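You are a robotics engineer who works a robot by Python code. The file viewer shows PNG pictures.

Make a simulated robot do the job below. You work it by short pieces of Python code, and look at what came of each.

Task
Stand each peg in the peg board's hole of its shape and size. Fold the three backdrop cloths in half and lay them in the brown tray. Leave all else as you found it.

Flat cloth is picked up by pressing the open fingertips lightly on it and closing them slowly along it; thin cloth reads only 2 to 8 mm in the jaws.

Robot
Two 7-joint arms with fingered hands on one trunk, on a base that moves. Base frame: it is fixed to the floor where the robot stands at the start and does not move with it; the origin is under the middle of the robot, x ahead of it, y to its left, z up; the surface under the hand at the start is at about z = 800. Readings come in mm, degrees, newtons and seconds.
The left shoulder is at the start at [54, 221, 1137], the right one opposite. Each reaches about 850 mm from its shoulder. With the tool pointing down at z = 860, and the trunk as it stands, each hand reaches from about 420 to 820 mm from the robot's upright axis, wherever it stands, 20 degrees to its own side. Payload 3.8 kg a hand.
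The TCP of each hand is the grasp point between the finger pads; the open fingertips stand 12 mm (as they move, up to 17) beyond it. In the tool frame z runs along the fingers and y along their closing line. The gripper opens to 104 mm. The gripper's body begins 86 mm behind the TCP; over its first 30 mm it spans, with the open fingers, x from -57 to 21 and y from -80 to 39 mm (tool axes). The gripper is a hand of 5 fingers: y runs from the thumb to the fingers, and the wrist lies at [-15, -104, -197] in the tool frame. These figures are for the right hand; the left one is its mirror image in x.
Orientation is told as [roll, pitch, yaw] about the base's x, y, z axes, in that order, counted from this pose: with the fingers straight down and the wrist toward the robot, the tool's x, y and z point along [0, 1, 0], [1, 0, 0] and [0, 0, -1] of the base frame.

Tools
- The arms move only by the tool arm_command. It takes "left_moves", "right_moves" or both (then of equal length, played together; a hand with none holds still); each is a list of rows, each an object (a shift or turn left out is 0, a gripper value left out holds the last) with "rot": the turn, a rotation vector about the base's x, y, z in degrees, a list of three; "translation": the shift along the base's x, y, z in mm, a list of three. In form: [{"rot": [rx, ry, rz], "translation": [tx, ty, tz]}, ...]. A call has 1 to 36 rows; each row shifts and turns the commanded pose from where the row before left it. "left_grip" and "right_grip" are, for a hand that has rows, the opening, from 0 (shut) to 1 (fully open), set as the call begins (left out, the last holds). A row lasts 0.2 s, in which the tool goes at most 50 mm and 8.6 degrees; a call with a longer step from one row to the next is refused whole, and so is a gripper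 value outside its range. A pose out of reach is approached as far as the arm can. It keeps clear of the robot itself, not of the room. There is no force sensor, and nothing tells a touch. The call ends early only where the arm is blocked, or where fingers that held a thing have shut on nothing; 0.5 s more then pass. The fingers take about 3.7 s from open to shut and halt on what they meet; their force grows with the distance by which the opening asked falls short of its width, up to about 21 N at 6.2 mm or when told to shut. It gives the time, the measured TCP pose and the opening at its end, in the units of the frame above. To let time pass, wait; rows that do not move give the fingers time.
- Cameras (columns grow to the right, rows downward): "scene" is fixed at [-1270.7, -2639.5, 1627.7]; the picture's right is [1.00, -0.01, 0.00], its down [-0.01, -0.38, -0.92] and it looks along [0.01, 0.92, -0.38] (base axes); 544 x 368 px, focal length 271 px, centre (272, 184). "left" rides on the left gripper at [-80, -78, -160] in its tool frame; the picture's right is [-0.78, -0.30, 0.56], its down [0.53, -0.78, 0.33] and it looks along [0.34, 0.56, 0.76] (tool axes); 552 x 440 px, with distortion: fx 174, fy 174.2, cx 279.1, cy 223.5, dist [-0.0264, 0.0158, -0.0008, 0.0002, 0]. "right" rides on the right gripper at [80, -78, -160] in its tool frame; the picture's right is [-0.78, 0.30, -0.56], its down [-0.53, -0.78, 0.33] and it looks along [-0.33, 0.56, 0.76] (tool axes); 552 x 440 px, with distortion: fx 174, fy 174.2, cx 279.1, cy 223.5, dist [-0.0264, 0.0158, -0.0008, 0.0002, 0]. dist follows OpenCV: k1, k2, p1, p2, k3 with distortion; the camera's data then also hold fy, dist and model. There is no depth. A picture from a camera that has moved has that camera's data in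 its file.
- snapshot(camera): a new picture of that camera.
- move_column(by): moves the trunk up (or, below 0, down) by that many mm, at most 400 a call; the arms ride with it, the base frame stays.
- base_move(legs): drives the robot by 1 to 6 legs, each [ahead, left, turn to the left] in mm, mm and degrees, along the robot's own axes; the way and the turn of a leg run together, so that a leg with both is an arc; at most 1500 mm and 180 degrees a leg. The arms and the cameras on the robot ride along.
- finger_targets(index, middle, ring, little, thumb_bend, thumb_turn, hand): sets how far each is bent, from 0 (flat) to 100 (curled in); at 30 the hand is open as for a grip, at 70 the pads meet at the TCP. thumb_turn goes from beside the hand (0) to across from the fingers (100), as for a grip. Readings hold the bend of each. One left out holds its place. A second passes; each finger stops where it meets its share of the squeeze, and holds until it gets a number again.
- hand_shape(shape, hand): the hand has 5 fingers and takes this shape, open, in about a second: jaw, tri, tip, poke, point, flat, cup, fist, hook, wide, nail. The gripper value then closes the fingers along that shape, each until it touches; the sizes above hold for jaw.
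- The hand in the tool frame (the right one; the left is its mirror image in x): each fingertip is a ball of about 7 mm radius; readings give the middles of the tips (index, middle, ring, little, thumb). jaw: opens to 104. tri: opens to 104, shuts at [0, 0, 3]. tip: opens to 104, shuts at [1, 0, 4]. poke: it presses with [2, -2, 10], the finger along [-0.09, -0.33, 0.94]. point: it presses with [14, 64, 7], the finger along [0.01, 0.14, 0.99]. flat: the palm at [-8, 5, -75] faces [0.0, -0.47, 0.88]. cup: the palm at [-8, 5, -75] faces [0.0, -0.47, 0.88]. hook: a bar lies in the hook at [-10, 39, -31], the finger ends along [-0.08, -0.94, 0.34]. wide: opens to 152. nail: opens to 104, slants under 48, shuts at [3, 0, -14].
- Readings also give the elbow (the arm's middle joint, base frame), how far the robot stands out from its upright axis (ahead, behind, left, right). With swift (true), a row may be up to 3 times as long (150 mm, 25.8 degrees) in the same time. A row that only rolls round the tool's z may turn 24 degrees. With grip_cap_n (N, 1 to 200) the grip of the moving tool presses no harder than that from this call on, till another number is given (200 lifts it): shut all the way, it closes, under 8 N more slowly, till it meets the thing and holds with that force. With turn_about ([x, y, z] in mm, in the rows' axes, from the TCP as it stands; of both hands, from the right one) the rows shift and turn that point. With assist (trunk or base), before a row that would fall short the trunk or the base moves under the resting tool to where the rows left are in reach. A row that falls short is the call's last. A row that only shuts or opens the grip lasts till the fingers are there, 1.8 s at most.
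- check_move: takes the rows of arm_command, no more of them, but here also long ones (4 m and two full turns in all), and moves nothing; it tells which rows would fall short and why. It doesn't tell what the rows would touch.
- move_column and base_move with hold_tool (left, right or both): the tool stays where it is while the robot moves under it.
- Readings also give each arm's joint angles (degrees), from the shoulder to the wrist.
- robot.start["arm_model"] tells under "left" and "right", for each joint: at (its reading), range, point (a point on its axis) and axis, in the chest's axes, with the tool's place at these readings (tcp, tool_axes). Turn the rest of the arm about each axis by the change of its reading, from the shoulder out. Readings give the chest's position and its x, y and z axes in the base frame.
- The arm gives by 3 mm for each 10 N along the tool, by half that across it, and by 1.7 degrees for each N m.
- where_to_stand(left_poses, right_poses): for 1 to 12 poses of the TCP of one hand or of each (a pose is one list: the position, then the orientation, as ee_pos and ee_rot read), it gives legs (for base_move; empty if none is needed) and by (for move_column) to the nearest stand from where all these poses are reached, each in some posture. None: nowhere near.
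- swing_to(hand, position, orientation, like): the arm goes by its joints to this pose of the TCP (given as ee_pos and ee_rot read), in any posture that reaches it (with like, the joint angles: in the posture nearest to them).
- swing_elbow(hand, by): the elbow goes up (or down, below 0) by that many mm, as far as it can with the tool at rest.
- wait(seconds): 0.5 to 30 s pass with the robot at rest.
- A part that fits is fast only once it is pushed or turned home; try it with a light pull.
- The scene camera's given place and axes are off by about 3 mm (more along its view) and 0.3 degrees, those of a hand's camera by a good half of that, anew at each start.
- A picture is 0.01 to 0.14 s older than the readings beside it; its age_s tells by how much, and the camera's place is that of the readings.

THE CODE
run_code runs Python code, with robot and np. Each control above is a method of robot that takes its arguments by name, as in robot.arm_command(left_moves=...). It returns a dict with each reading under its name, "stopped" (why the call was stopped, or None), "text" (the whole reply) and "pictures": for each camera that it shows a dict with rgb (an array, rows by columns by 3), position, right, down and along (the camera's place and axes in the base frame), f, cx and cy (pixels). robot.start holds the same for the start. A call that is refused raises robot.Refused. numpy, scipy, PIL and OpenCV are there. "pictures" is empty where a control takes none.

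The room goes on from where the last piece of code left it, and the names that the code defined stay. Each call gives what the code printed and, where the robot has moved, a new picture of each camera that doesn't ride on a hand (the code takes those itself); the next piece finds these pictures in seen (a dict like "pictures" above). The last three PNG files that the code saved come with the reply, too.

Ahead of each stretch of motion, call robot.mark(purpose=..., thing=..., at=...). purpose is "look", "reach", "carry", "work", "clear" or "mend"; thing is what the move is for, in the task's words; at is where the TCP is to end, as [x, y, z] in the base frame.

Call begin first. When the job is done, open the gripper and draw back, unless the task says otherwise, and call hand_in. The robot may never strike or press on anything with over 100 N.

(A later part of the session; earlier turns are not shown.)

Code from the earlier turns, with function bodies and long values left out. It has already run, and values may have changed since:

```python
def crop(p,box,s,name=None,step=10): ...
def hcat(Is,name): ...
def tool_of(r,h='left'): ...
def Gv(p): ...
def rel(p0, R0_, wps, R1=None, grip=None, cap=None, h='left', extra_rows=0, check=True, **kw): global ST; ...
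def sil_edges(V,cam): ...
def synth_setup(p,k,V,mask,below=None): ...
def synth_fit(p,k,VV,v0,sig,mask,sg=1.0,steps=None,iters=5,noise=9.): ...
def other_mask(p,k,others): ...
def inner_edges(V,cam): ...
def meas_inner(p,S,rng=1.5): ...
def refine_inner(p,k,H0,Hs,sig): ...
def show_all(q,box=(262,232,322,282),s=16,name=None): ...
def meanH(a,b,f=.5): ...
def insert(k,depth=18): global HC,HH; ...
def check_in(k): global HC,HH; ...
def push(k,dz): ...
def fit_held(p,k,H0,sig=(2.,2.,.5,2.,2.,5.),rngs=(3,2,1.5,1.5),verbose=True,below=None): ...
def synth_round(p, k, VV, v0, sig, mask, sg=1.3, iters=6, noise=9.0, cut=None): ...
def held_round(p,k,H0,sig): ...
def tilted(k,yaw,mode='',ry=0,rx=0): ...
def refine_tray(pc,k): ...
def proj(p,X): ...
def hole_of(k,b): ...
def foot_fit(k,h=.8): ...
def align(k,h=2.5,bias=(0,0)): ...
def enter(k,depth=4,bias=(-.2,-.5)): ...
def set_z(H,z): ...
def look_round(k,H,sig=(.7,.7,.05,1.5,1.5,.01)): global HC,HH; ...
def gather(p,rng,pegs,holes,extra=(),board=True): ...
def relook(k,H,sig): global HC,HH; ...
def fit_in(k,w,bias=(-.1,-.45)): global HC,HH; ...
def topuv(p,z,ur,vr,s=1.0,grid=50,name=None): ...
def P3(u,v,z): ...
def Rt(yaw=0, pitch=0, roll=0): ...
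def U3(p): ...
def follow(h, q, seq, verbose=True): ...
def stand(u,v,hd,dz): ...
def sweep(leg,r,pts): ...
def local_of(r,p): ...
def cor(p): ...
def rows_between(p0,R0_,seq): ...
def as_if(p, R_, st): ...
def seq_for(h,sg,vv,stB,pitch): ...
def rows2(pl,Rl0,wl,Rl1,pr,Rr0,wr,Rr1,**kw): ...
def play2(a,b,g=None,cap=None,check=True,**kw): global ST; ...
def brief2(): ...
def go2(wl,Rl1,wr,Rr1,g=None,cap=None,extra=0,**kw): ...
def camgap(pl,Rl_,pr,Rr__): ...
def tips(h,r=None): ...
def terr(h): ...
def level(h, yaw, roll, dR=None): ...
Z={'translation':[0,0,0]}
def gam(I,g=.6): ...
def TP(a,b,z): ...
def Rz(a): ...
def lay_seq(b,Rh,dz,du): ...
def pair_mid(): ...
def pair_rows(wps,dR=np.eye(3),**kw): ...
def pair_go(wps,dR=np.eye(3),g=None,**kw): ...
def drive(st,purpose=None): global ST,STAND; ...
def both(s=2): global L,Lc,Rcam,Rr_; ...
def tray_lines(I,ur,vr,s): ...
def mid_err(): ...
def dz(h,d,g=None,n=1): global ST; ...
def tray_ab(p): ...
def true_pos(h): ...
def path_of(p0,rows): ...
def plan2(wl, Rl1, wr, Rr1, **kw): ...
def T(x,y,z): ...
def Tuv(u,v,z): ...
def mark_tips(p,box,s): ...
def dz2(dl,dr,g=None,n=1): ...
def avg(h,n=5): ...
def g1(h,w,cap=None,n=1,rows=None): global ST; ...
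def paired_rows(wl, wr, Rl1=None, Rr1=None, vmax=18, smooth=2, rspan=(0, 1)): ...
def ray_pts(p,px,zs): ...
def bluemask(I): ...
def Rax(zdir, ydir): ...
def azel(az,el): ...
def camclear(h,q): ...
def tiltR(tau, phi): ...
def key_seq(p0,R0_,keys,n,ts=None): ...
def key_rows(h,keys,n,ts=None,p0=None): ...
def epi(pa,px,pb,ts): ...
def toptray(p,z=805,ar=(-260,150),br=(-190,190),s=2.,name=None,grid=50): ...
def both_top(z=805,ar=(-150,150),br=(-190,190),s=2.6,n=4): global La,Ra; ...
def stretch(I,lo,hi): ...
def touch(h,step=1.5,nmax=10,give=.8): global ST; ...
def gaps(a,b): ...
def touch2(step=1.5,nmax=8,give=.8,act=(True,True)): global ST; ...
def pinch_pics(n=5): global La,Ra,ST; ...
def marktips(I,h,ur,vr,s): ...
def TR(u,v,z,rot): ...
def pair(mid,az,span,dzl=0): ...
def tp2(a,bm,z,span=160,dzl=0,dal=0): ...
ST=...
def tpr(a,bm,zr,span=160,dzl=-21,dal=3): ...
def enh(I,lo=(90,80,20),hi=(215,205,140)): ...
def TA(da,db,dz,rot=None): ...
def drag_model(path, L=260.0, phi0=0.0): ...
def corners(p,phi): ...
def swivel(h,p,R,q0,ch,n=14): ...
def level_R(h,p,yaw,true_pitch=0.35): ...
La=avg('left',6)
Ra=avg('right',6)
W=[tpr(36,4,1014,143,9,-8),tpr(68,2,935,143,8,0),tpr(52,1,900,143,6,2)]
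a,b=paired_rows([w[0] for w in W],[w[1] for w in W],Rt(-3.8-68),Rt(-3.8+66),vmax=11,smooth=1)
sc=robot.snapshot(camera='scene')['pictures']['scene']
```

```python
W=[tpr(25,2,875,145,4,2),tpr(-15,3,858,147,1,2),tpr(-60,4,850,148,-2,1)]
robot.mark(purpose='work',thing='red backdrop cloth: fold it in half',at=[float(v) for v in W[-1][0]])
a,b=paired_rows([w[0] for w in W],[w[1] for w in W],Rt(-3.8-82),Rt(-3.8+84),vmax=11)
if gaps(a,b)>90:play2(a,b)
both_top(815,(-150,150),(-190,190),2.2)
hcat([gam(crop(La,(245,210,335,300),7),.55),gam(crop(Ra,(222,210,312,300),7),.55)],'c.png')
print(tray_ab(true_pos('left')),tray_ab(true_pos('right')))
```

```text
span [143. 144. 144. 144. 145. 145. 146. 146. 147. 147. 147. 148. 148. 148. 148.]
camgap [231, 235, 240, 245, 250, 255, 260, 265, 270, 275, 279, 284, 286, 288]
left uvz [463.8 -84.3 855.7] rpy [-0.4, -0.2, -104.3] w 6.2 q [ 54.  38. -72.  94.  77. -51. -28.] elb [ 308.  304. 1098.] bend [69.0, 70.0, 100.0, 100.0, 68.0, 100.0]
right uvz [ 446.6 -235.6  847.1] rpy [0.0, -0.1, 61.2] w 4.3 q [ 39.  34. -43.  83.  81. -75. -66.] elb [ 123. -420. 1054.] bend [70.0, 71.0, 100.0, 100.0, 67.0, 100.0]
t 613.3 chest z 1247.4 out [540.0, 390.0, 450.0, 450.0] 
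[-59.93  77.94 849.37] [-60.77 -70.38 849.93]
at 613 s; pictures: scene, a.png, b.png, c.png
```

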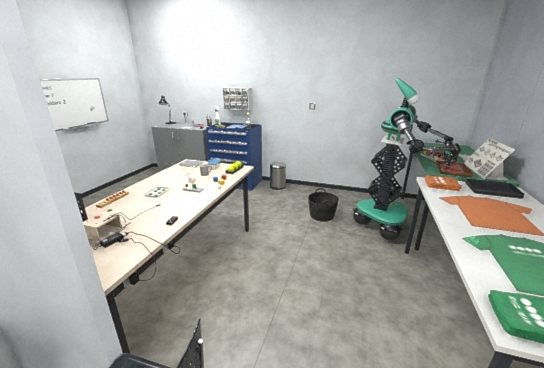

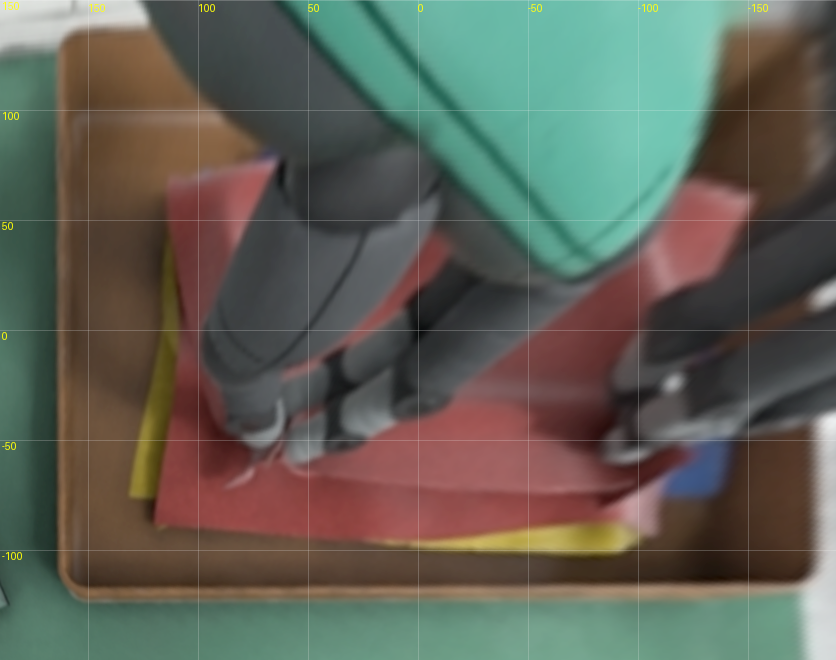

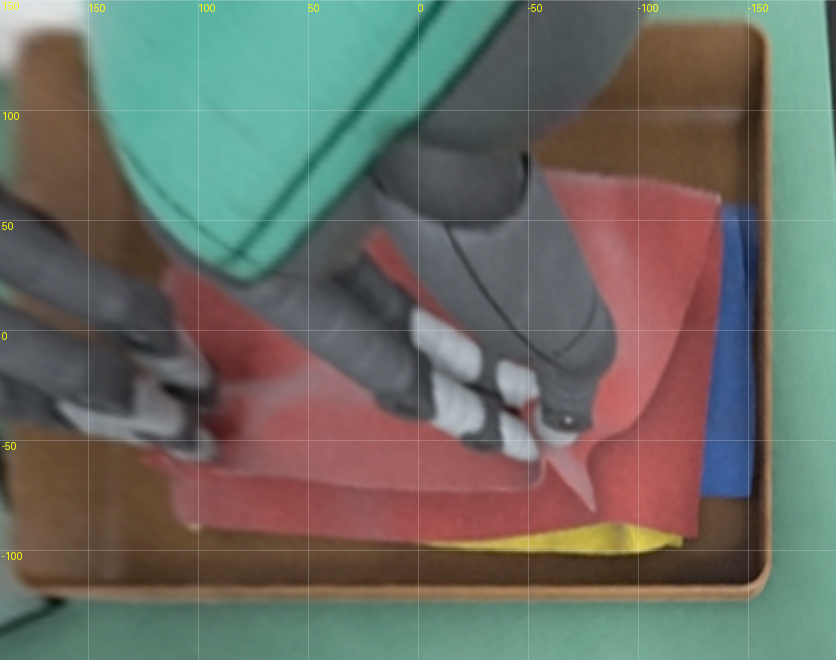

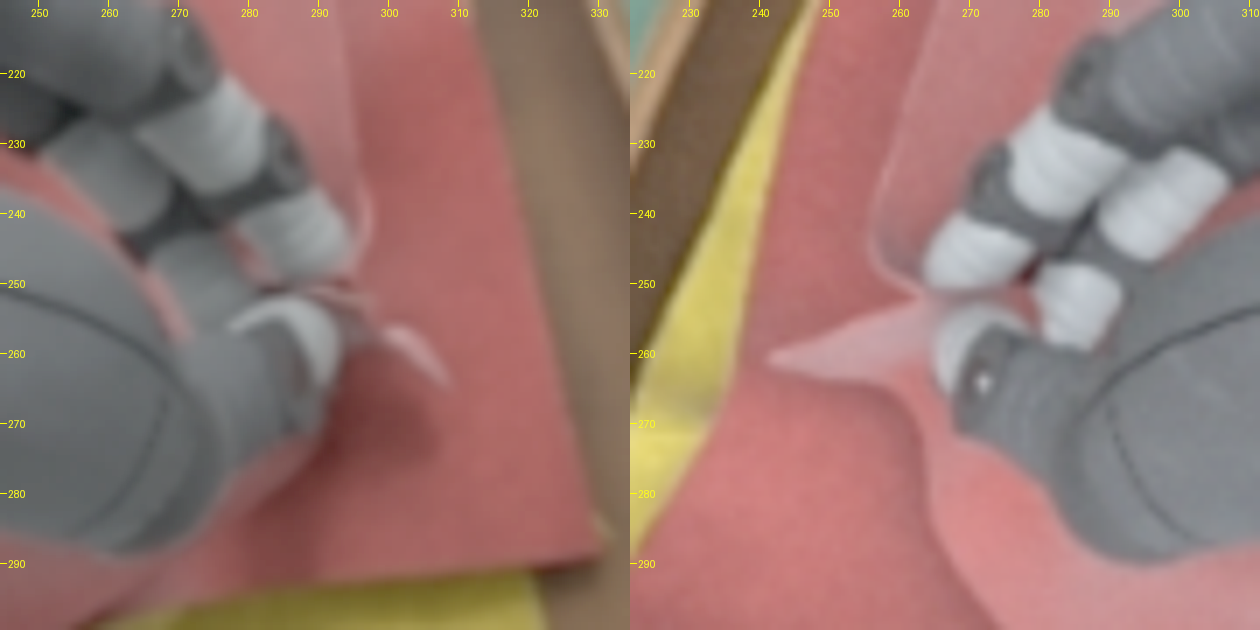

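```python
W=[(TP(-74,78,848),TP(-73,-71,850)),(TP(-73,74,838),TP(-72,-65,840)),(TP(-72,66,828),TP(-71,-57,829))]
a,b=paired_rows([w[0] for w in W],[w[1] for w in W],Rt(-3.8-86,5,0),Rt(-3.8+88,5,0),vmax=7,smooth=1)
if gaps(a,b)>90:play2(a,b)
both_top(815,(-150,100),(-190,190),2.4)
hcat([gam(crop(La,(245,210,335,300),7),.55),gam(crop(Ra,(222,210,312,300),7),.55)],'c.png')
print(tray_ab(true_pos('left')),tray_ab(true_pos('right')))
```

```text
span [148. 148. 149. 147. 143. 136. 129. 125. 123.]
camgap [290, 295, 301, 303, 303, 302, 302, 302]
left uvz [450.6 -96.  834.3] rpy [0.2, -4.9, -108.7] w 5.5 q [ 51.  37. -73.  92.  82. -45. -38.] elb [ 301.  303. 1086.] bend [70.0, 70.0, 100.0, 100.0, 68.0, 100.0]
right uvz [ 437.9 -222.1  826.3] rpy [-0.2, -4.8, 65.6] w 4.3 q [ 36.  32. -42.  79.  85. -75. -75.] elb [ 119. -411. 1044.] bend [70.0, 71.0, 100.0, 100.0, 67.0, 100.0]
t 615.3 chest z 1247.6 out [540.0, 390.0, 450.0, 440.0] 
[-72.71  65.31 828.29] [-70.13 -57.56 829.29]
at 615 s; pictures: scene, a.png, b.png, c.png
```

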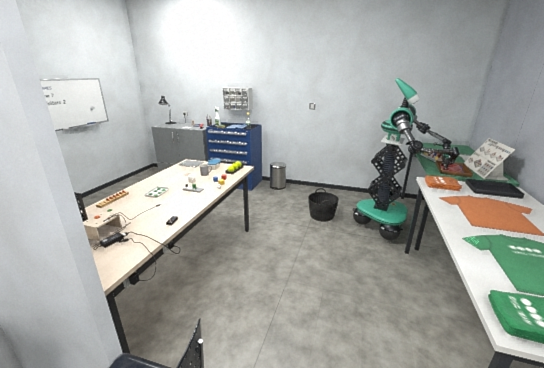

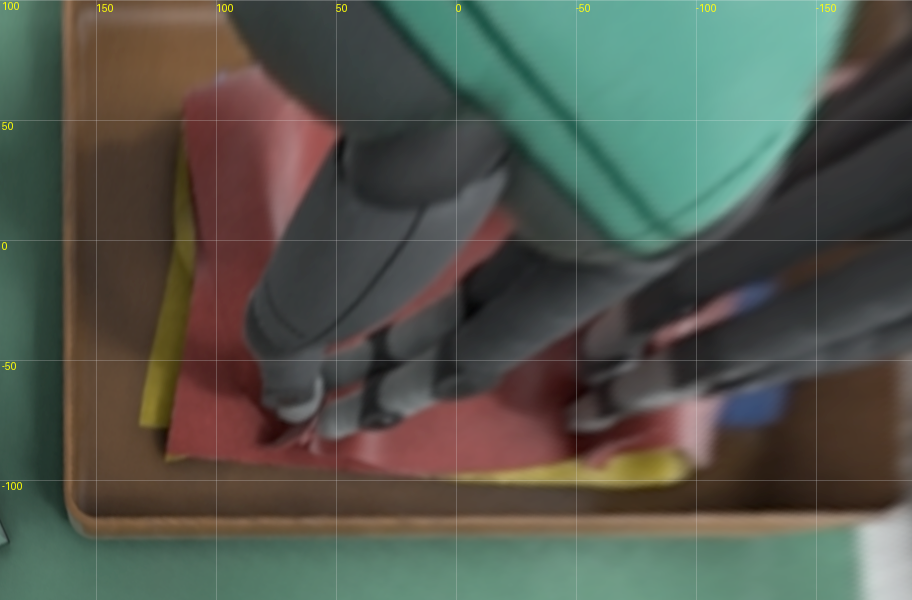

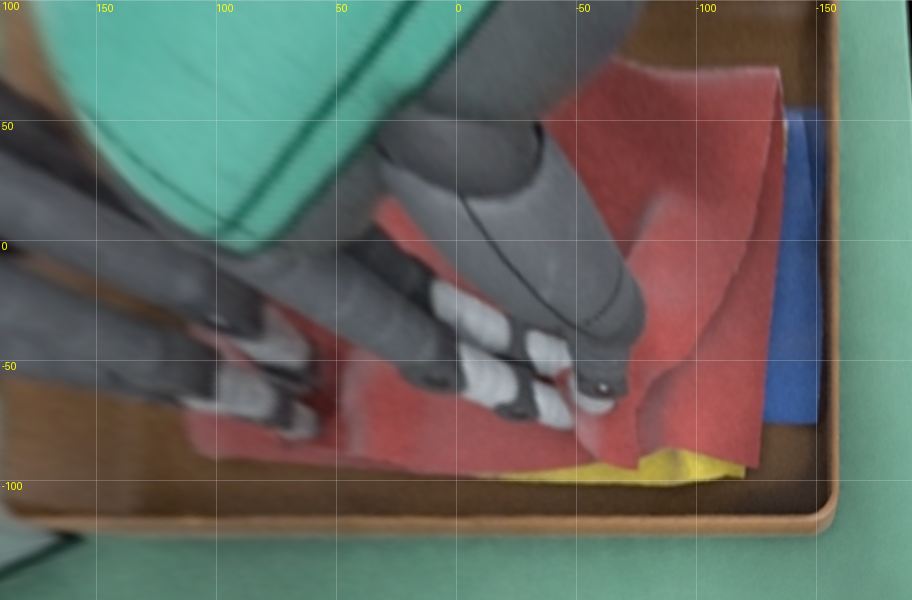

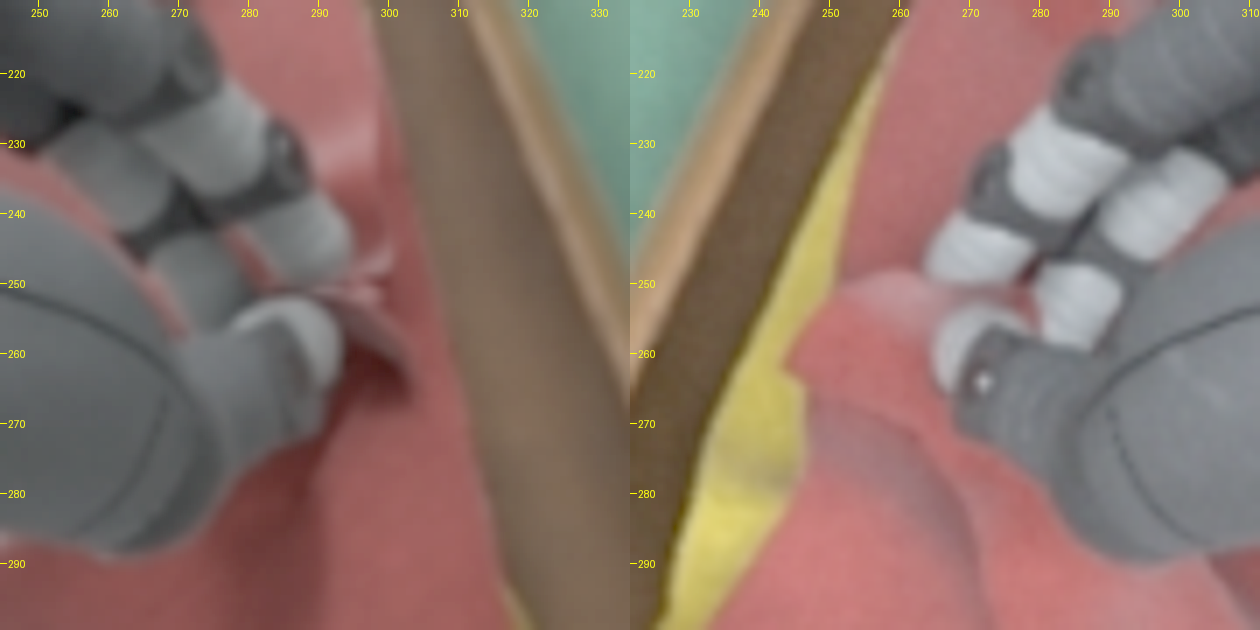

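```python
robot.mark(purpose='work',thing='red backdrop cloth: smooth its corners',at=[float(v) for v in TP(-70,-92,822)])
play2([TA(0,2,-2.5),TA(0,2,-2.5)],[T(0,0,-2.5),T(0,0,-2.5)],check=False)
touch2(step=1.2,nmax=6,give=.9)
La=avg('left',4);Ra=avg('right',4)
hcat([gam(crop(La,(245,210,335,300),7),.55),gam(crop(Ra,(222,210,312,300),7),.55)],'c.png')
```

```text
left uvz [451.3 -92.2 830.1] rpy [0.1, -4.9, -108.6] w 5.5 q [ 51.  37. -73.  91.  82. -45. -39.] elb [ 299.  305. 1085.] bend [70.0, 70.0, 100.0, 100.0, 68.0, 100.0]
right uvz [ 438.3 -221.4  821. ] rpy [-0.3, -4.8, 65.6] w 4.3 q [ 36.  32. -42.  78.  85. -74. -76.] elb [ 120. -409. 1042.] bend [70.0, 71.0, 100.0, 100.0, 67.0, 100.0]
t 616.2 chest z 1247.6 out [540.0, 390.0, 450.0, 440.0] 
[828.4 820.4] [-0.5  0.6]
[827.1 819.6] [-0.6  1. ]
[825.9 819.6] [-0.6  1. ]
[824.7 819.6] [-0.6  1. ]
[824.  819.6] [-0.1  1. ]
[823.6 819.6] [0.7 1. ]
at 619 s; pictures: scene, c.png
```

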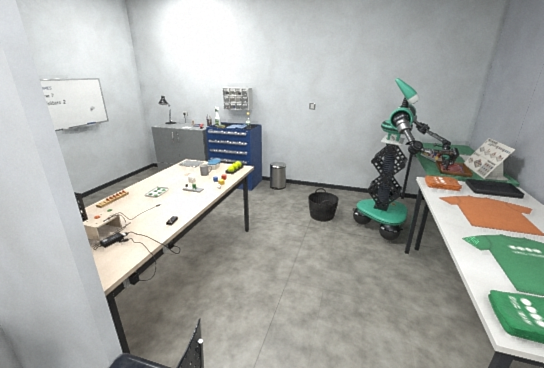

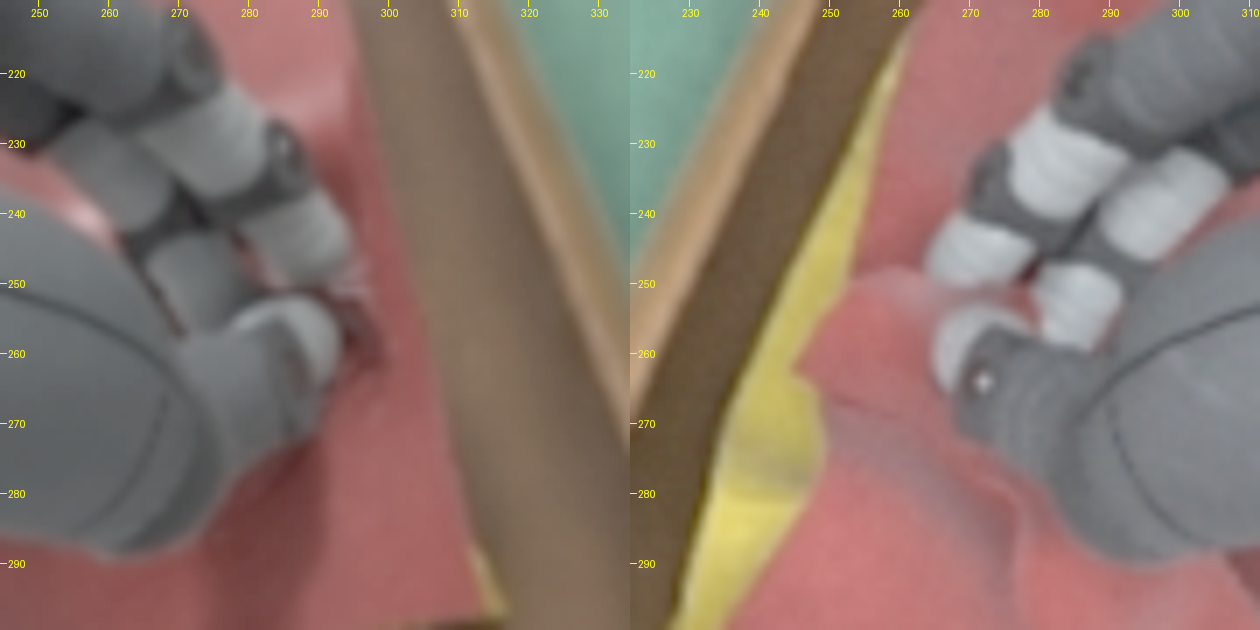

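```python
g1('right',26,cap=20,rows=[TA(0,-2,0),TA(0,-4,0),TA(0,-5,.4),TA(0,-6,.4),TA(0,-6,0),TA(0,-6,0),TA(0,-4,0),Z])
both_top(813,(-150,100),(-190,190),2.4)
hcat([gam(crop(La,(245,210,335,300),7),.55),gam(crop(Ra,(222,210,312,300),7),.55)],'c.png')
for t in tips('right')+terr('right')[:3]:print(tray_ab(t).round(1))
```

```text
right dz 0.0 w 27.3 [60.0, 60.0, 95.0, 96.0, 60.0, 100.0] [[9.2, 21.0, 3.8], [-9.1, 21.5, 4.0], [0.6, -20.3, 2.8]] None 620.9
[-78.6 -68.  820.5]
[-60.3 -68.1 820.4]
[ -71.4 -109.5  818. ]
at 621 s; pictures: scene, a.png, b.png, c.png
```

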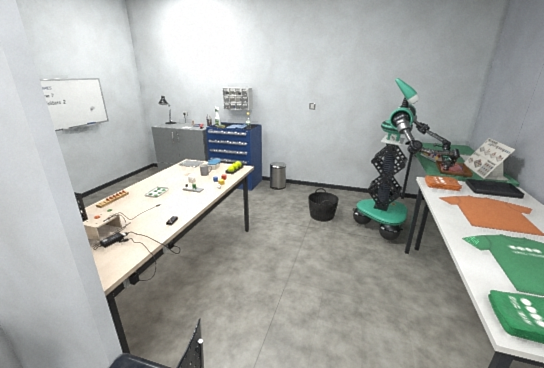

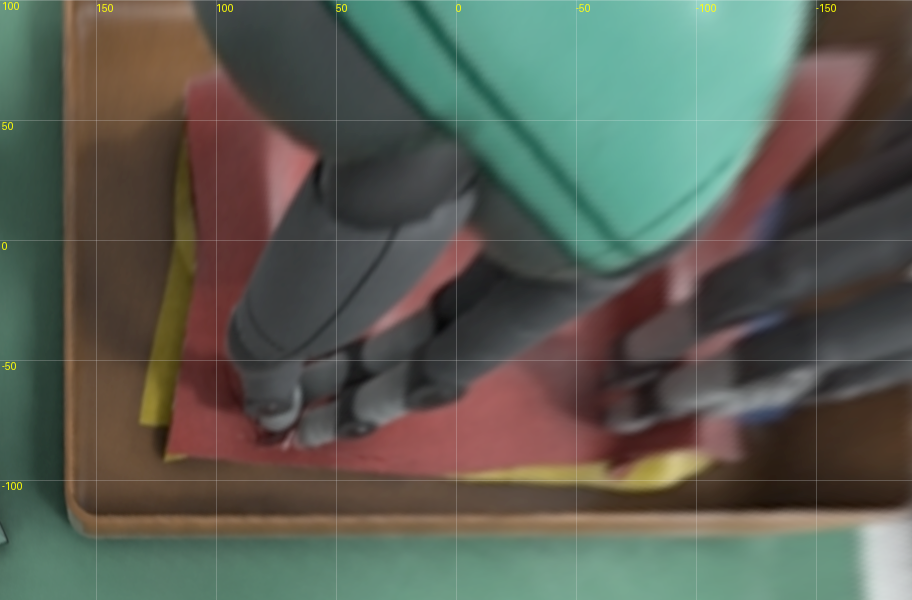

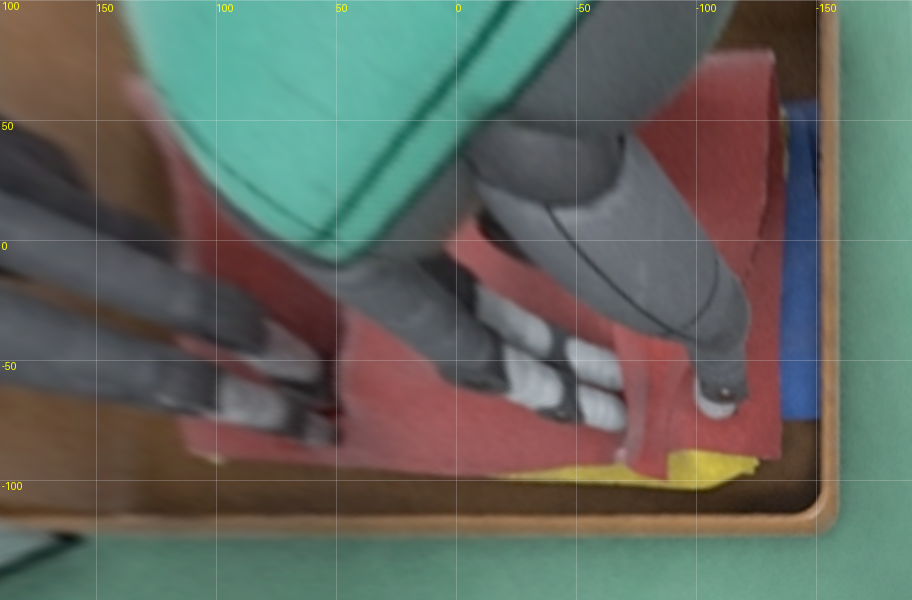

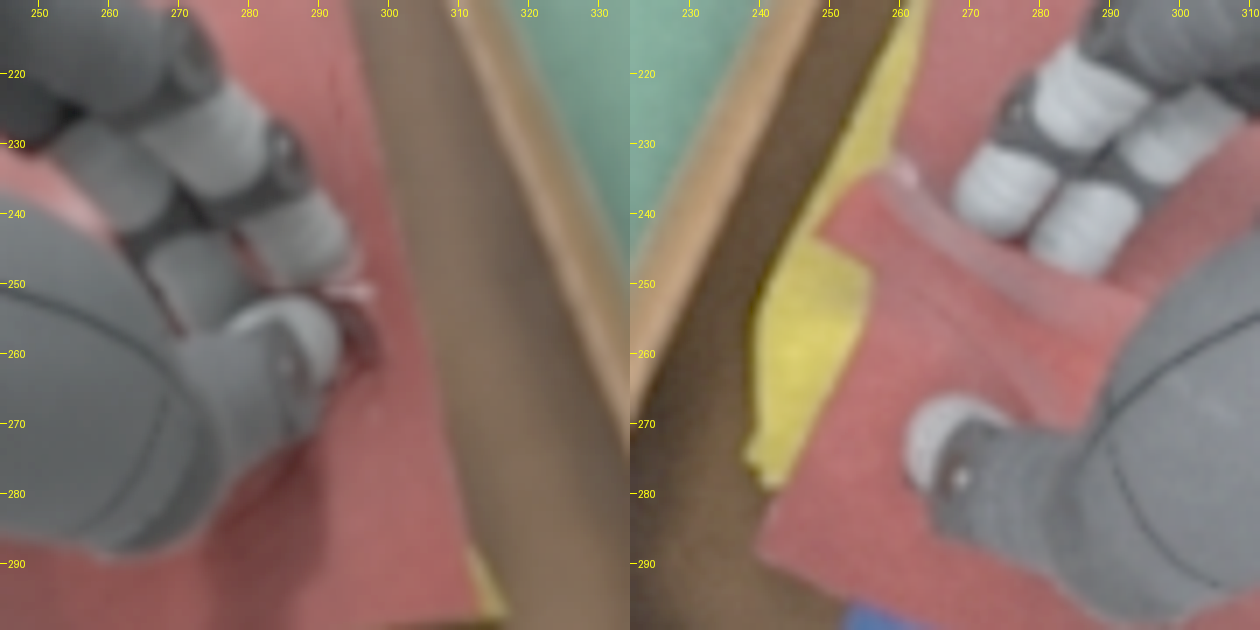

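```python
g1('right',None,rows=[TA(0,2,7),TA(-2,12,3),TA(-2,13,-1),TA(-1,6,-5),T(0,0,-4)])
touch('right',step=1.1,nmax=7,give=1.3)
Ra=avg('right',5)
gam(crop(Ra,(222,210,312,300),9),.55).save('c.png')
for t in tips('right')+terr('right')[:3]:print(tray_ab(t).round(1))
```

```text
right dz 0.1 w 27.3 [60.0, 60.0, 95.0, 96.0, 60.0, 100.0] [[9.2, 21.0, 3.8], [-9.1, 21.5, 4.0], [0.6, -20.3, 2.8]] None 622.2
818.7 0.1 | 818.2 0.7 | 817.9 1.5 | 
[-84.  -35.8 818.8]
[-65.7 -35.9 818.7]
[-76.7 -77.3 816.4]
at 624 s; pictures: scene, c.png
```

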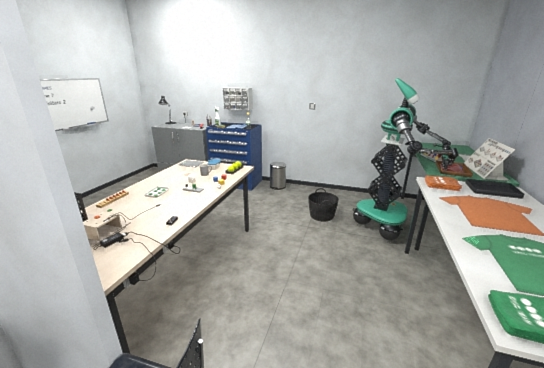

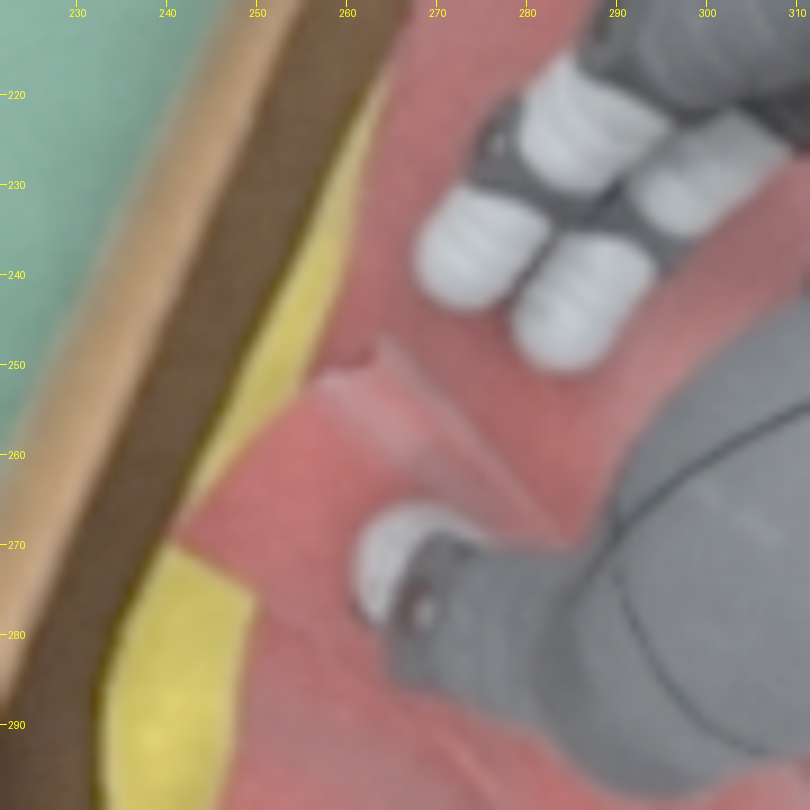

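```python
g1('right',None,rows=[TA(.5,-3,-.3)]+[TA(1,-6,-.15)]*6+[TA(.5,-3,0)])
both_top(813,(-150,100),(-190,190),2.4)
hcat([gam(crop(La,(245,210,335,300),7),.55),gam(crop(Ra,(222,210,312,300),7),.55)],'c.png')
for t in tips('right')+terr('right')[:3]:print(tray_ab(t).round(1))
```

```text
right dz -0.3 w 28.1 [60.0, 60.0, 95.0, 96.0, 59.0, 100.0] [[9.2, 21.0, 3.8], [-9.1, 21.5, 4.0], [-0.1, -19.5, 3.0]] None 626.0
[-76.1 -75.4 818.5]
[-57.8 -75.5 818.4]
[ -68.1 -116.1  815.8]
at 626 s; pictures: scene, a.png, b.png, c.png
```

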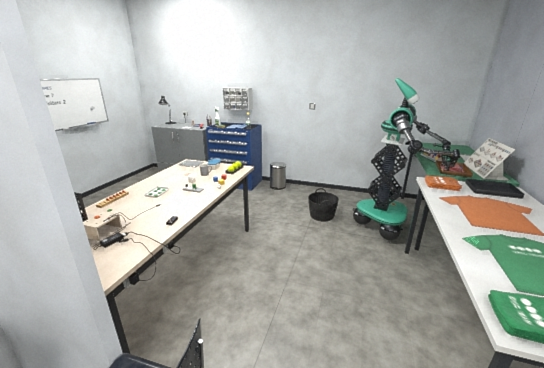

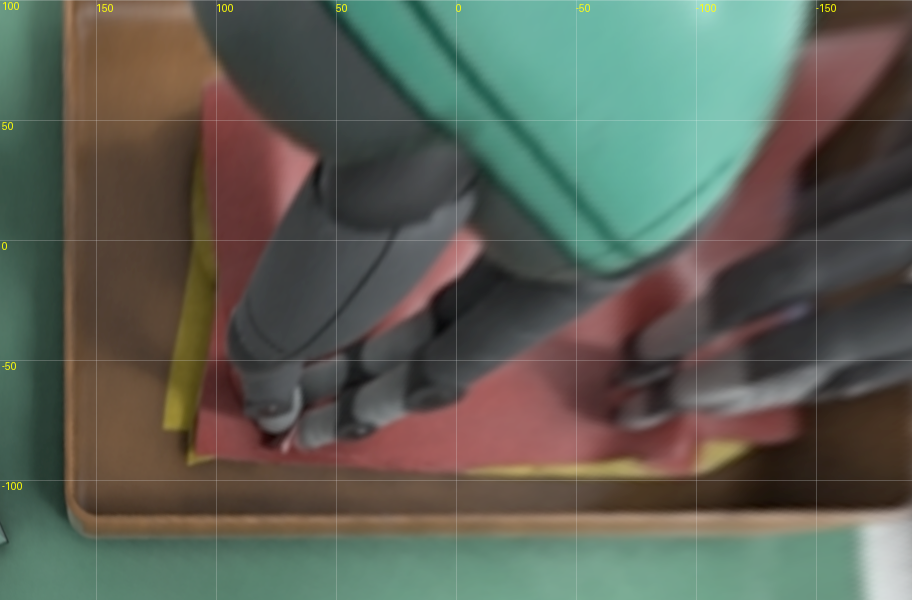

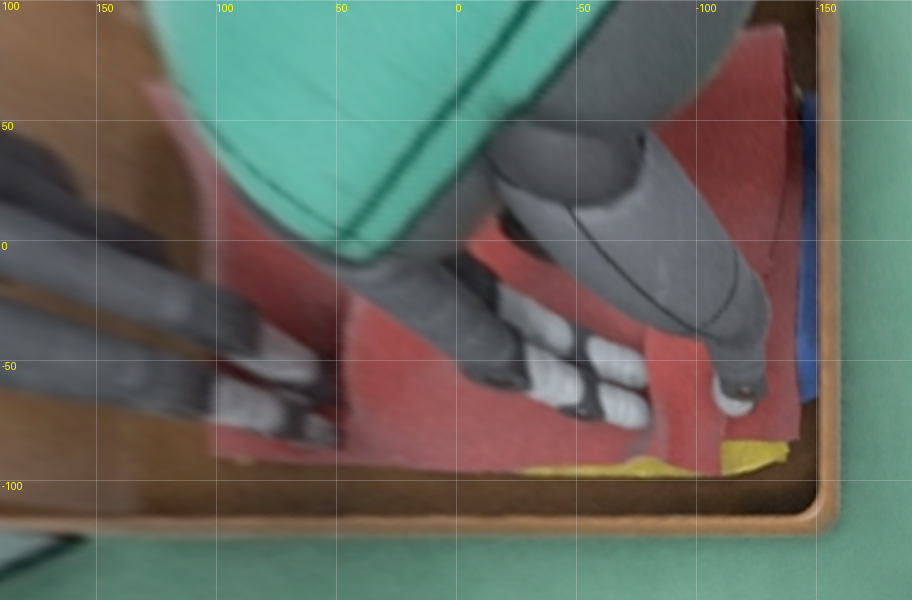

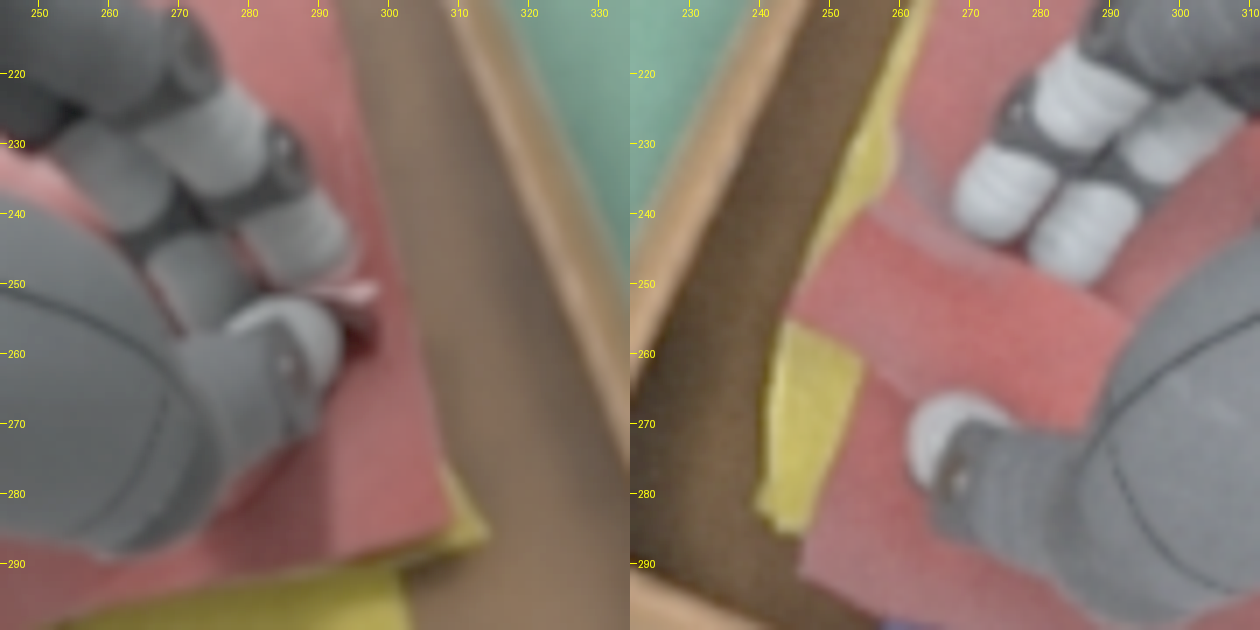

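```python
a=[TA(0,0,7),TA(0,-8,3),TA(0,-9,-1),TA(0,-3,-4),T(0,0,-3)]
b=[TA(0,0,7),TA(-2,9,3),TA(-3,11,-1),TA(-1,4,-3),T(0,0,-2.5)]
play2(a,b)
touch2(step=1.1,nmax=6,give=1.2)
g1('left',None,rows=[T(0,0,-1.5)])
both_top(813,(-150,100),(-190,190),2.4)
hcat([gam(crop(La,(245,210,335,300),7),.55),gam(crop(Ra,(222,210,312,300),7),.55)],'c.png')
for t in tips('right')+terr('right')[:3]:print(tray_ab(t).round(1))
```

```text
left uvz [ 450.4 -111.5  826. ] rpy [0.3, -5.0, -108.6] w 5.9 q [ 51.  34. -73.  89.  80. -45. -37.] elb [ 302.  289. 1079.] bend [70.0, 71.0, 100.0, 100.0, 68.0, 100.0]
right uvz [ 432.3 -239.   819.1] rpy [-0.2, -4.8, 65.6] w 26.5 q [ 36.  34. -42.  79.  86. -75. -77.] elb [ 112. -418. 1045.] bend [60.0, 60.0, 95.0, 96.0, 60.0, 100.0]
t 627.7 chest z 1247.1 out [530.0, 390.0, 440.0, 450.0] 
[824. 818.] [-0.9  0. ]
[823.6 817.9] [-0.2  1. ]
[822.9 817. ] [0.2 1.2]
[822.7 816.9] [1.1 2.2]
[822.1 817. ] [1.6 2.3]
left dz -0.3 w 5.9 [70.0, 71.0, 100.0, 100.0, 68.0, 100.0] [[-9.2, 8.4, 3.7], [10.1, 6.2, 2.3], [-0.7, -6.3, 0.7]] None 631.0
[-82.1 -54.7 817.6]
[-64.3 -55.1 817.3]
[-74.7 -95.8 814.8]
at 631 s; pictures: scene, a.png, b.png, c.png
```

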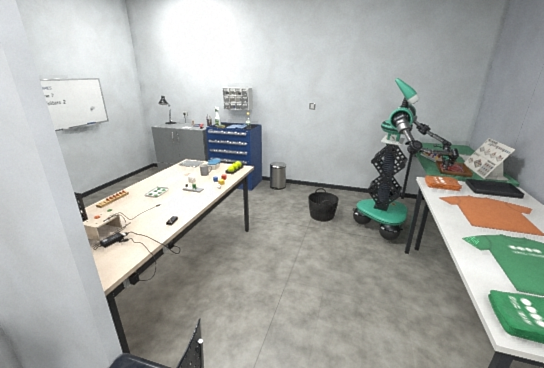

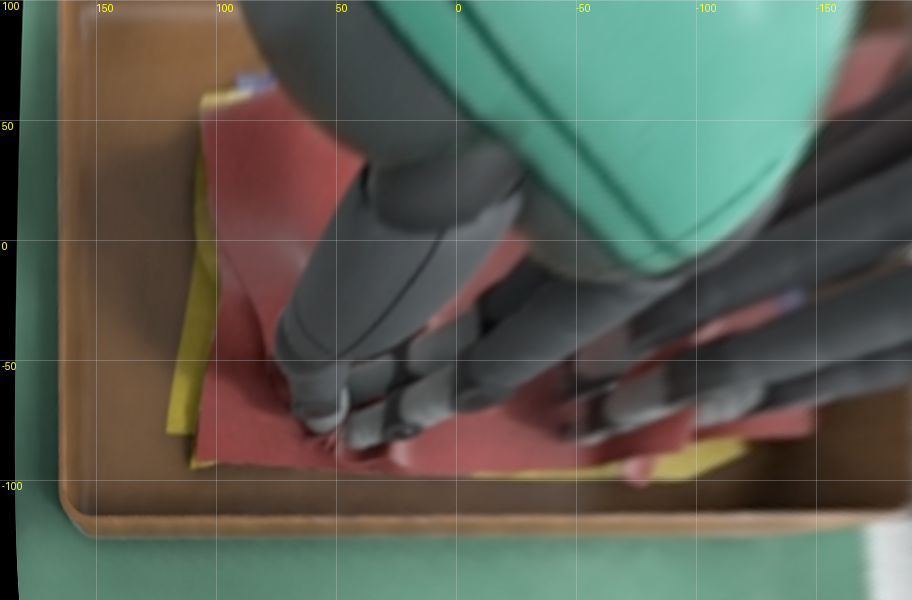

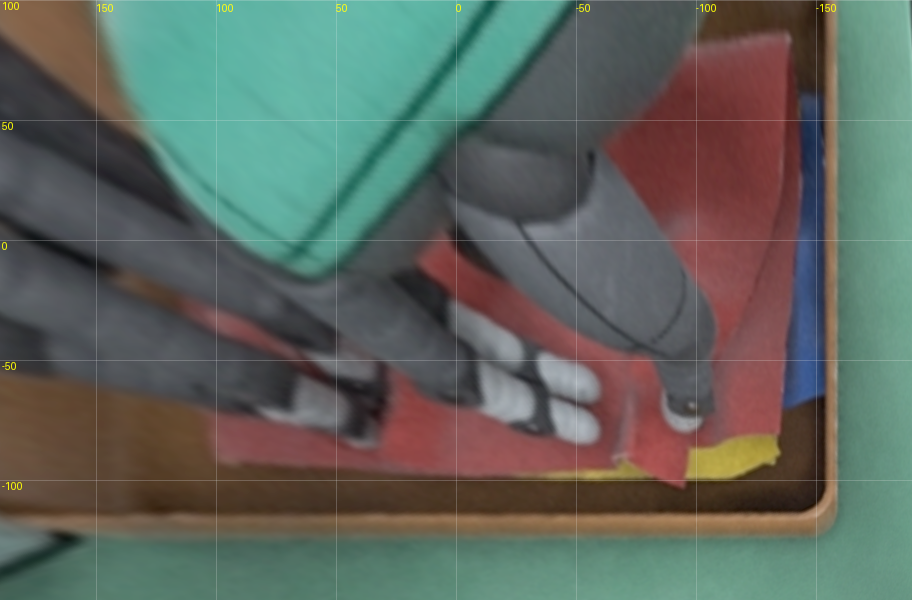

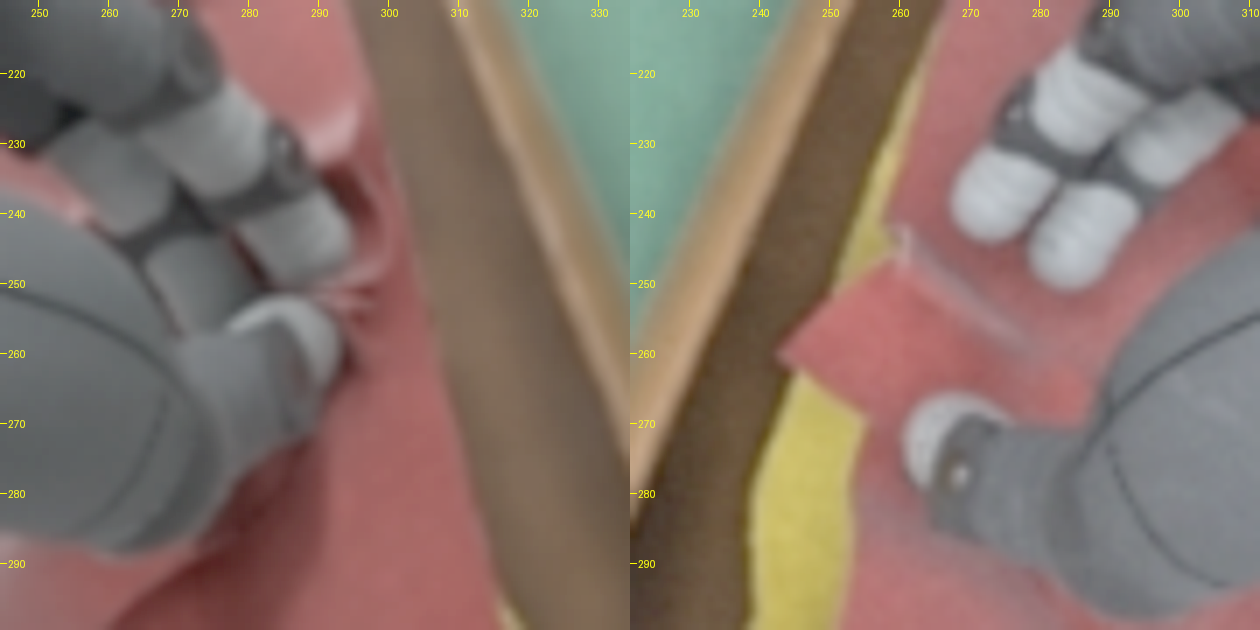

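```python
p0=true_pos('right');R0_=tool_of(ST,'right')[1];Rr1=Rt(-3.8+88,10,0);print(tray_ab(p0))
rel(p0,R0_,[p0+np.array([0,0,22.]),TP(-74,-60,842),TP(-74,-60,827)],Rr1,grip=20,cap=20,h='right',vmax=10,rspan=(.2,.8),blend=6)
touch('right',step=1.5,nmax=7,give=1.3)
Ra=avg('right',5)
gam(crop(Ra,(222,210,312,300),9),.55).save('c.png')
gam(toptray(Ra,813,(-150,100),(-190,190),2.4),.8).save('b.png')
for t in tips('right')+terr('right')[:3]:print(tray_ab(t).round(1))
```

```text
[-74.   -75.22 819.95]
t 632.6 right [338.6, -351.0, 821.8] [0.2, -10.3, 65.5] w 21.1 q [34.5, 32.7, -40.0, 76.7, 90.2, -74.7, -80.2] elb [-26.0, -425.0, 1039.0] chest z 1246.9  
820.9 0.6 | 819.7 0.9 | 819.3 2.0 | 
[-82.3 -41.5 821.5]
[-64.9 -41.5 821.8]
[-74.2 -76.  816.5]
at 634 s; pictures: scene, c.png, b.png
```

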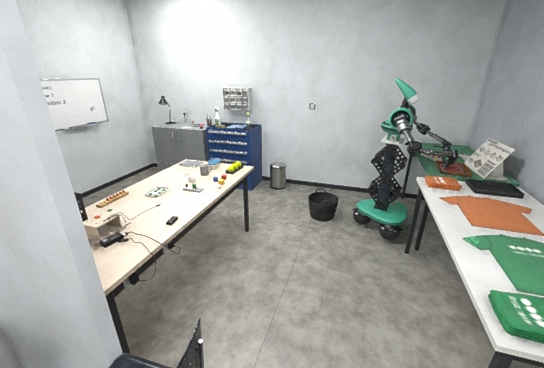

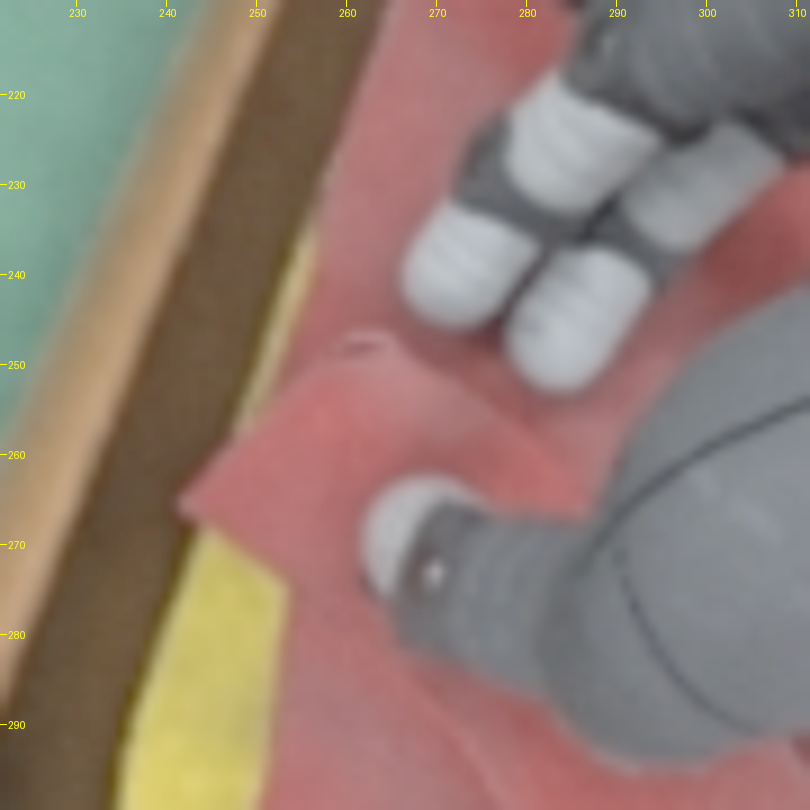

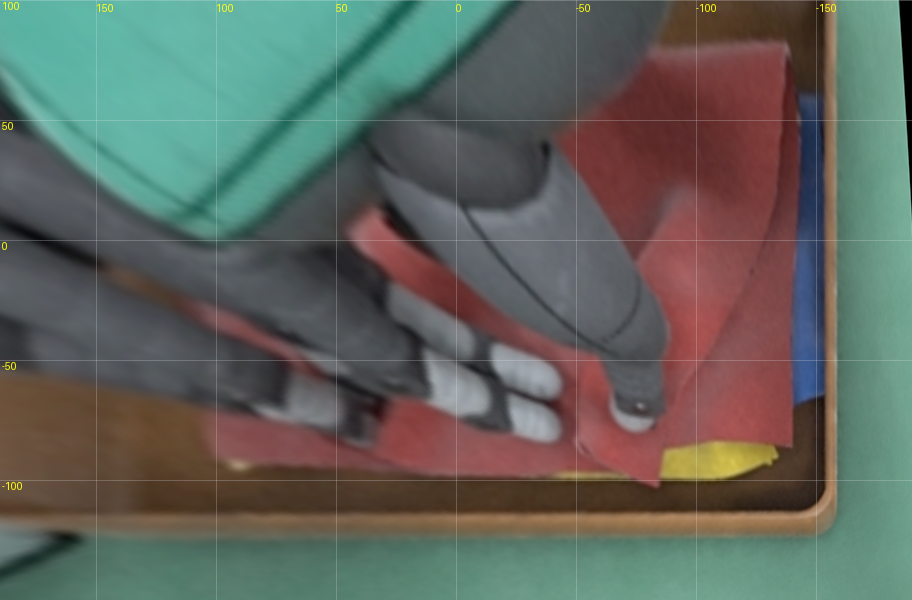

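```python
g1('right',None,rows=[TA(0,-2,-.3)]+[TA(0,-4,-.1)]*11+[TA(0,-2,0)])
both_top(813,(-150,100),(-190,190),2.4)
hcat([gam(crop(La,(245,210,335,300),7),.55),gam(crop(Ra,(222,210,312,300),7),.55)],'c.png')
for t in tips('right')+terr('right')[:3]:print(tray_ab(t).round(1))
```

```text
right dz -0.7 w 21.4 [62.0, 62.0, 95.0, 96.0, 62.0, 100.0] [[8.6, 17.3, 4.1], [-8.8, 18.0, 3.8], [-0.7, -17.2, 2.9]] None 637.2
[-82.  -87.5 820.8]
[-64.6 -87.4 821.1]
[ -73.9 -121.9  815.6]
at 637 s; pictures: scene, a.png, b.png, c.png
```

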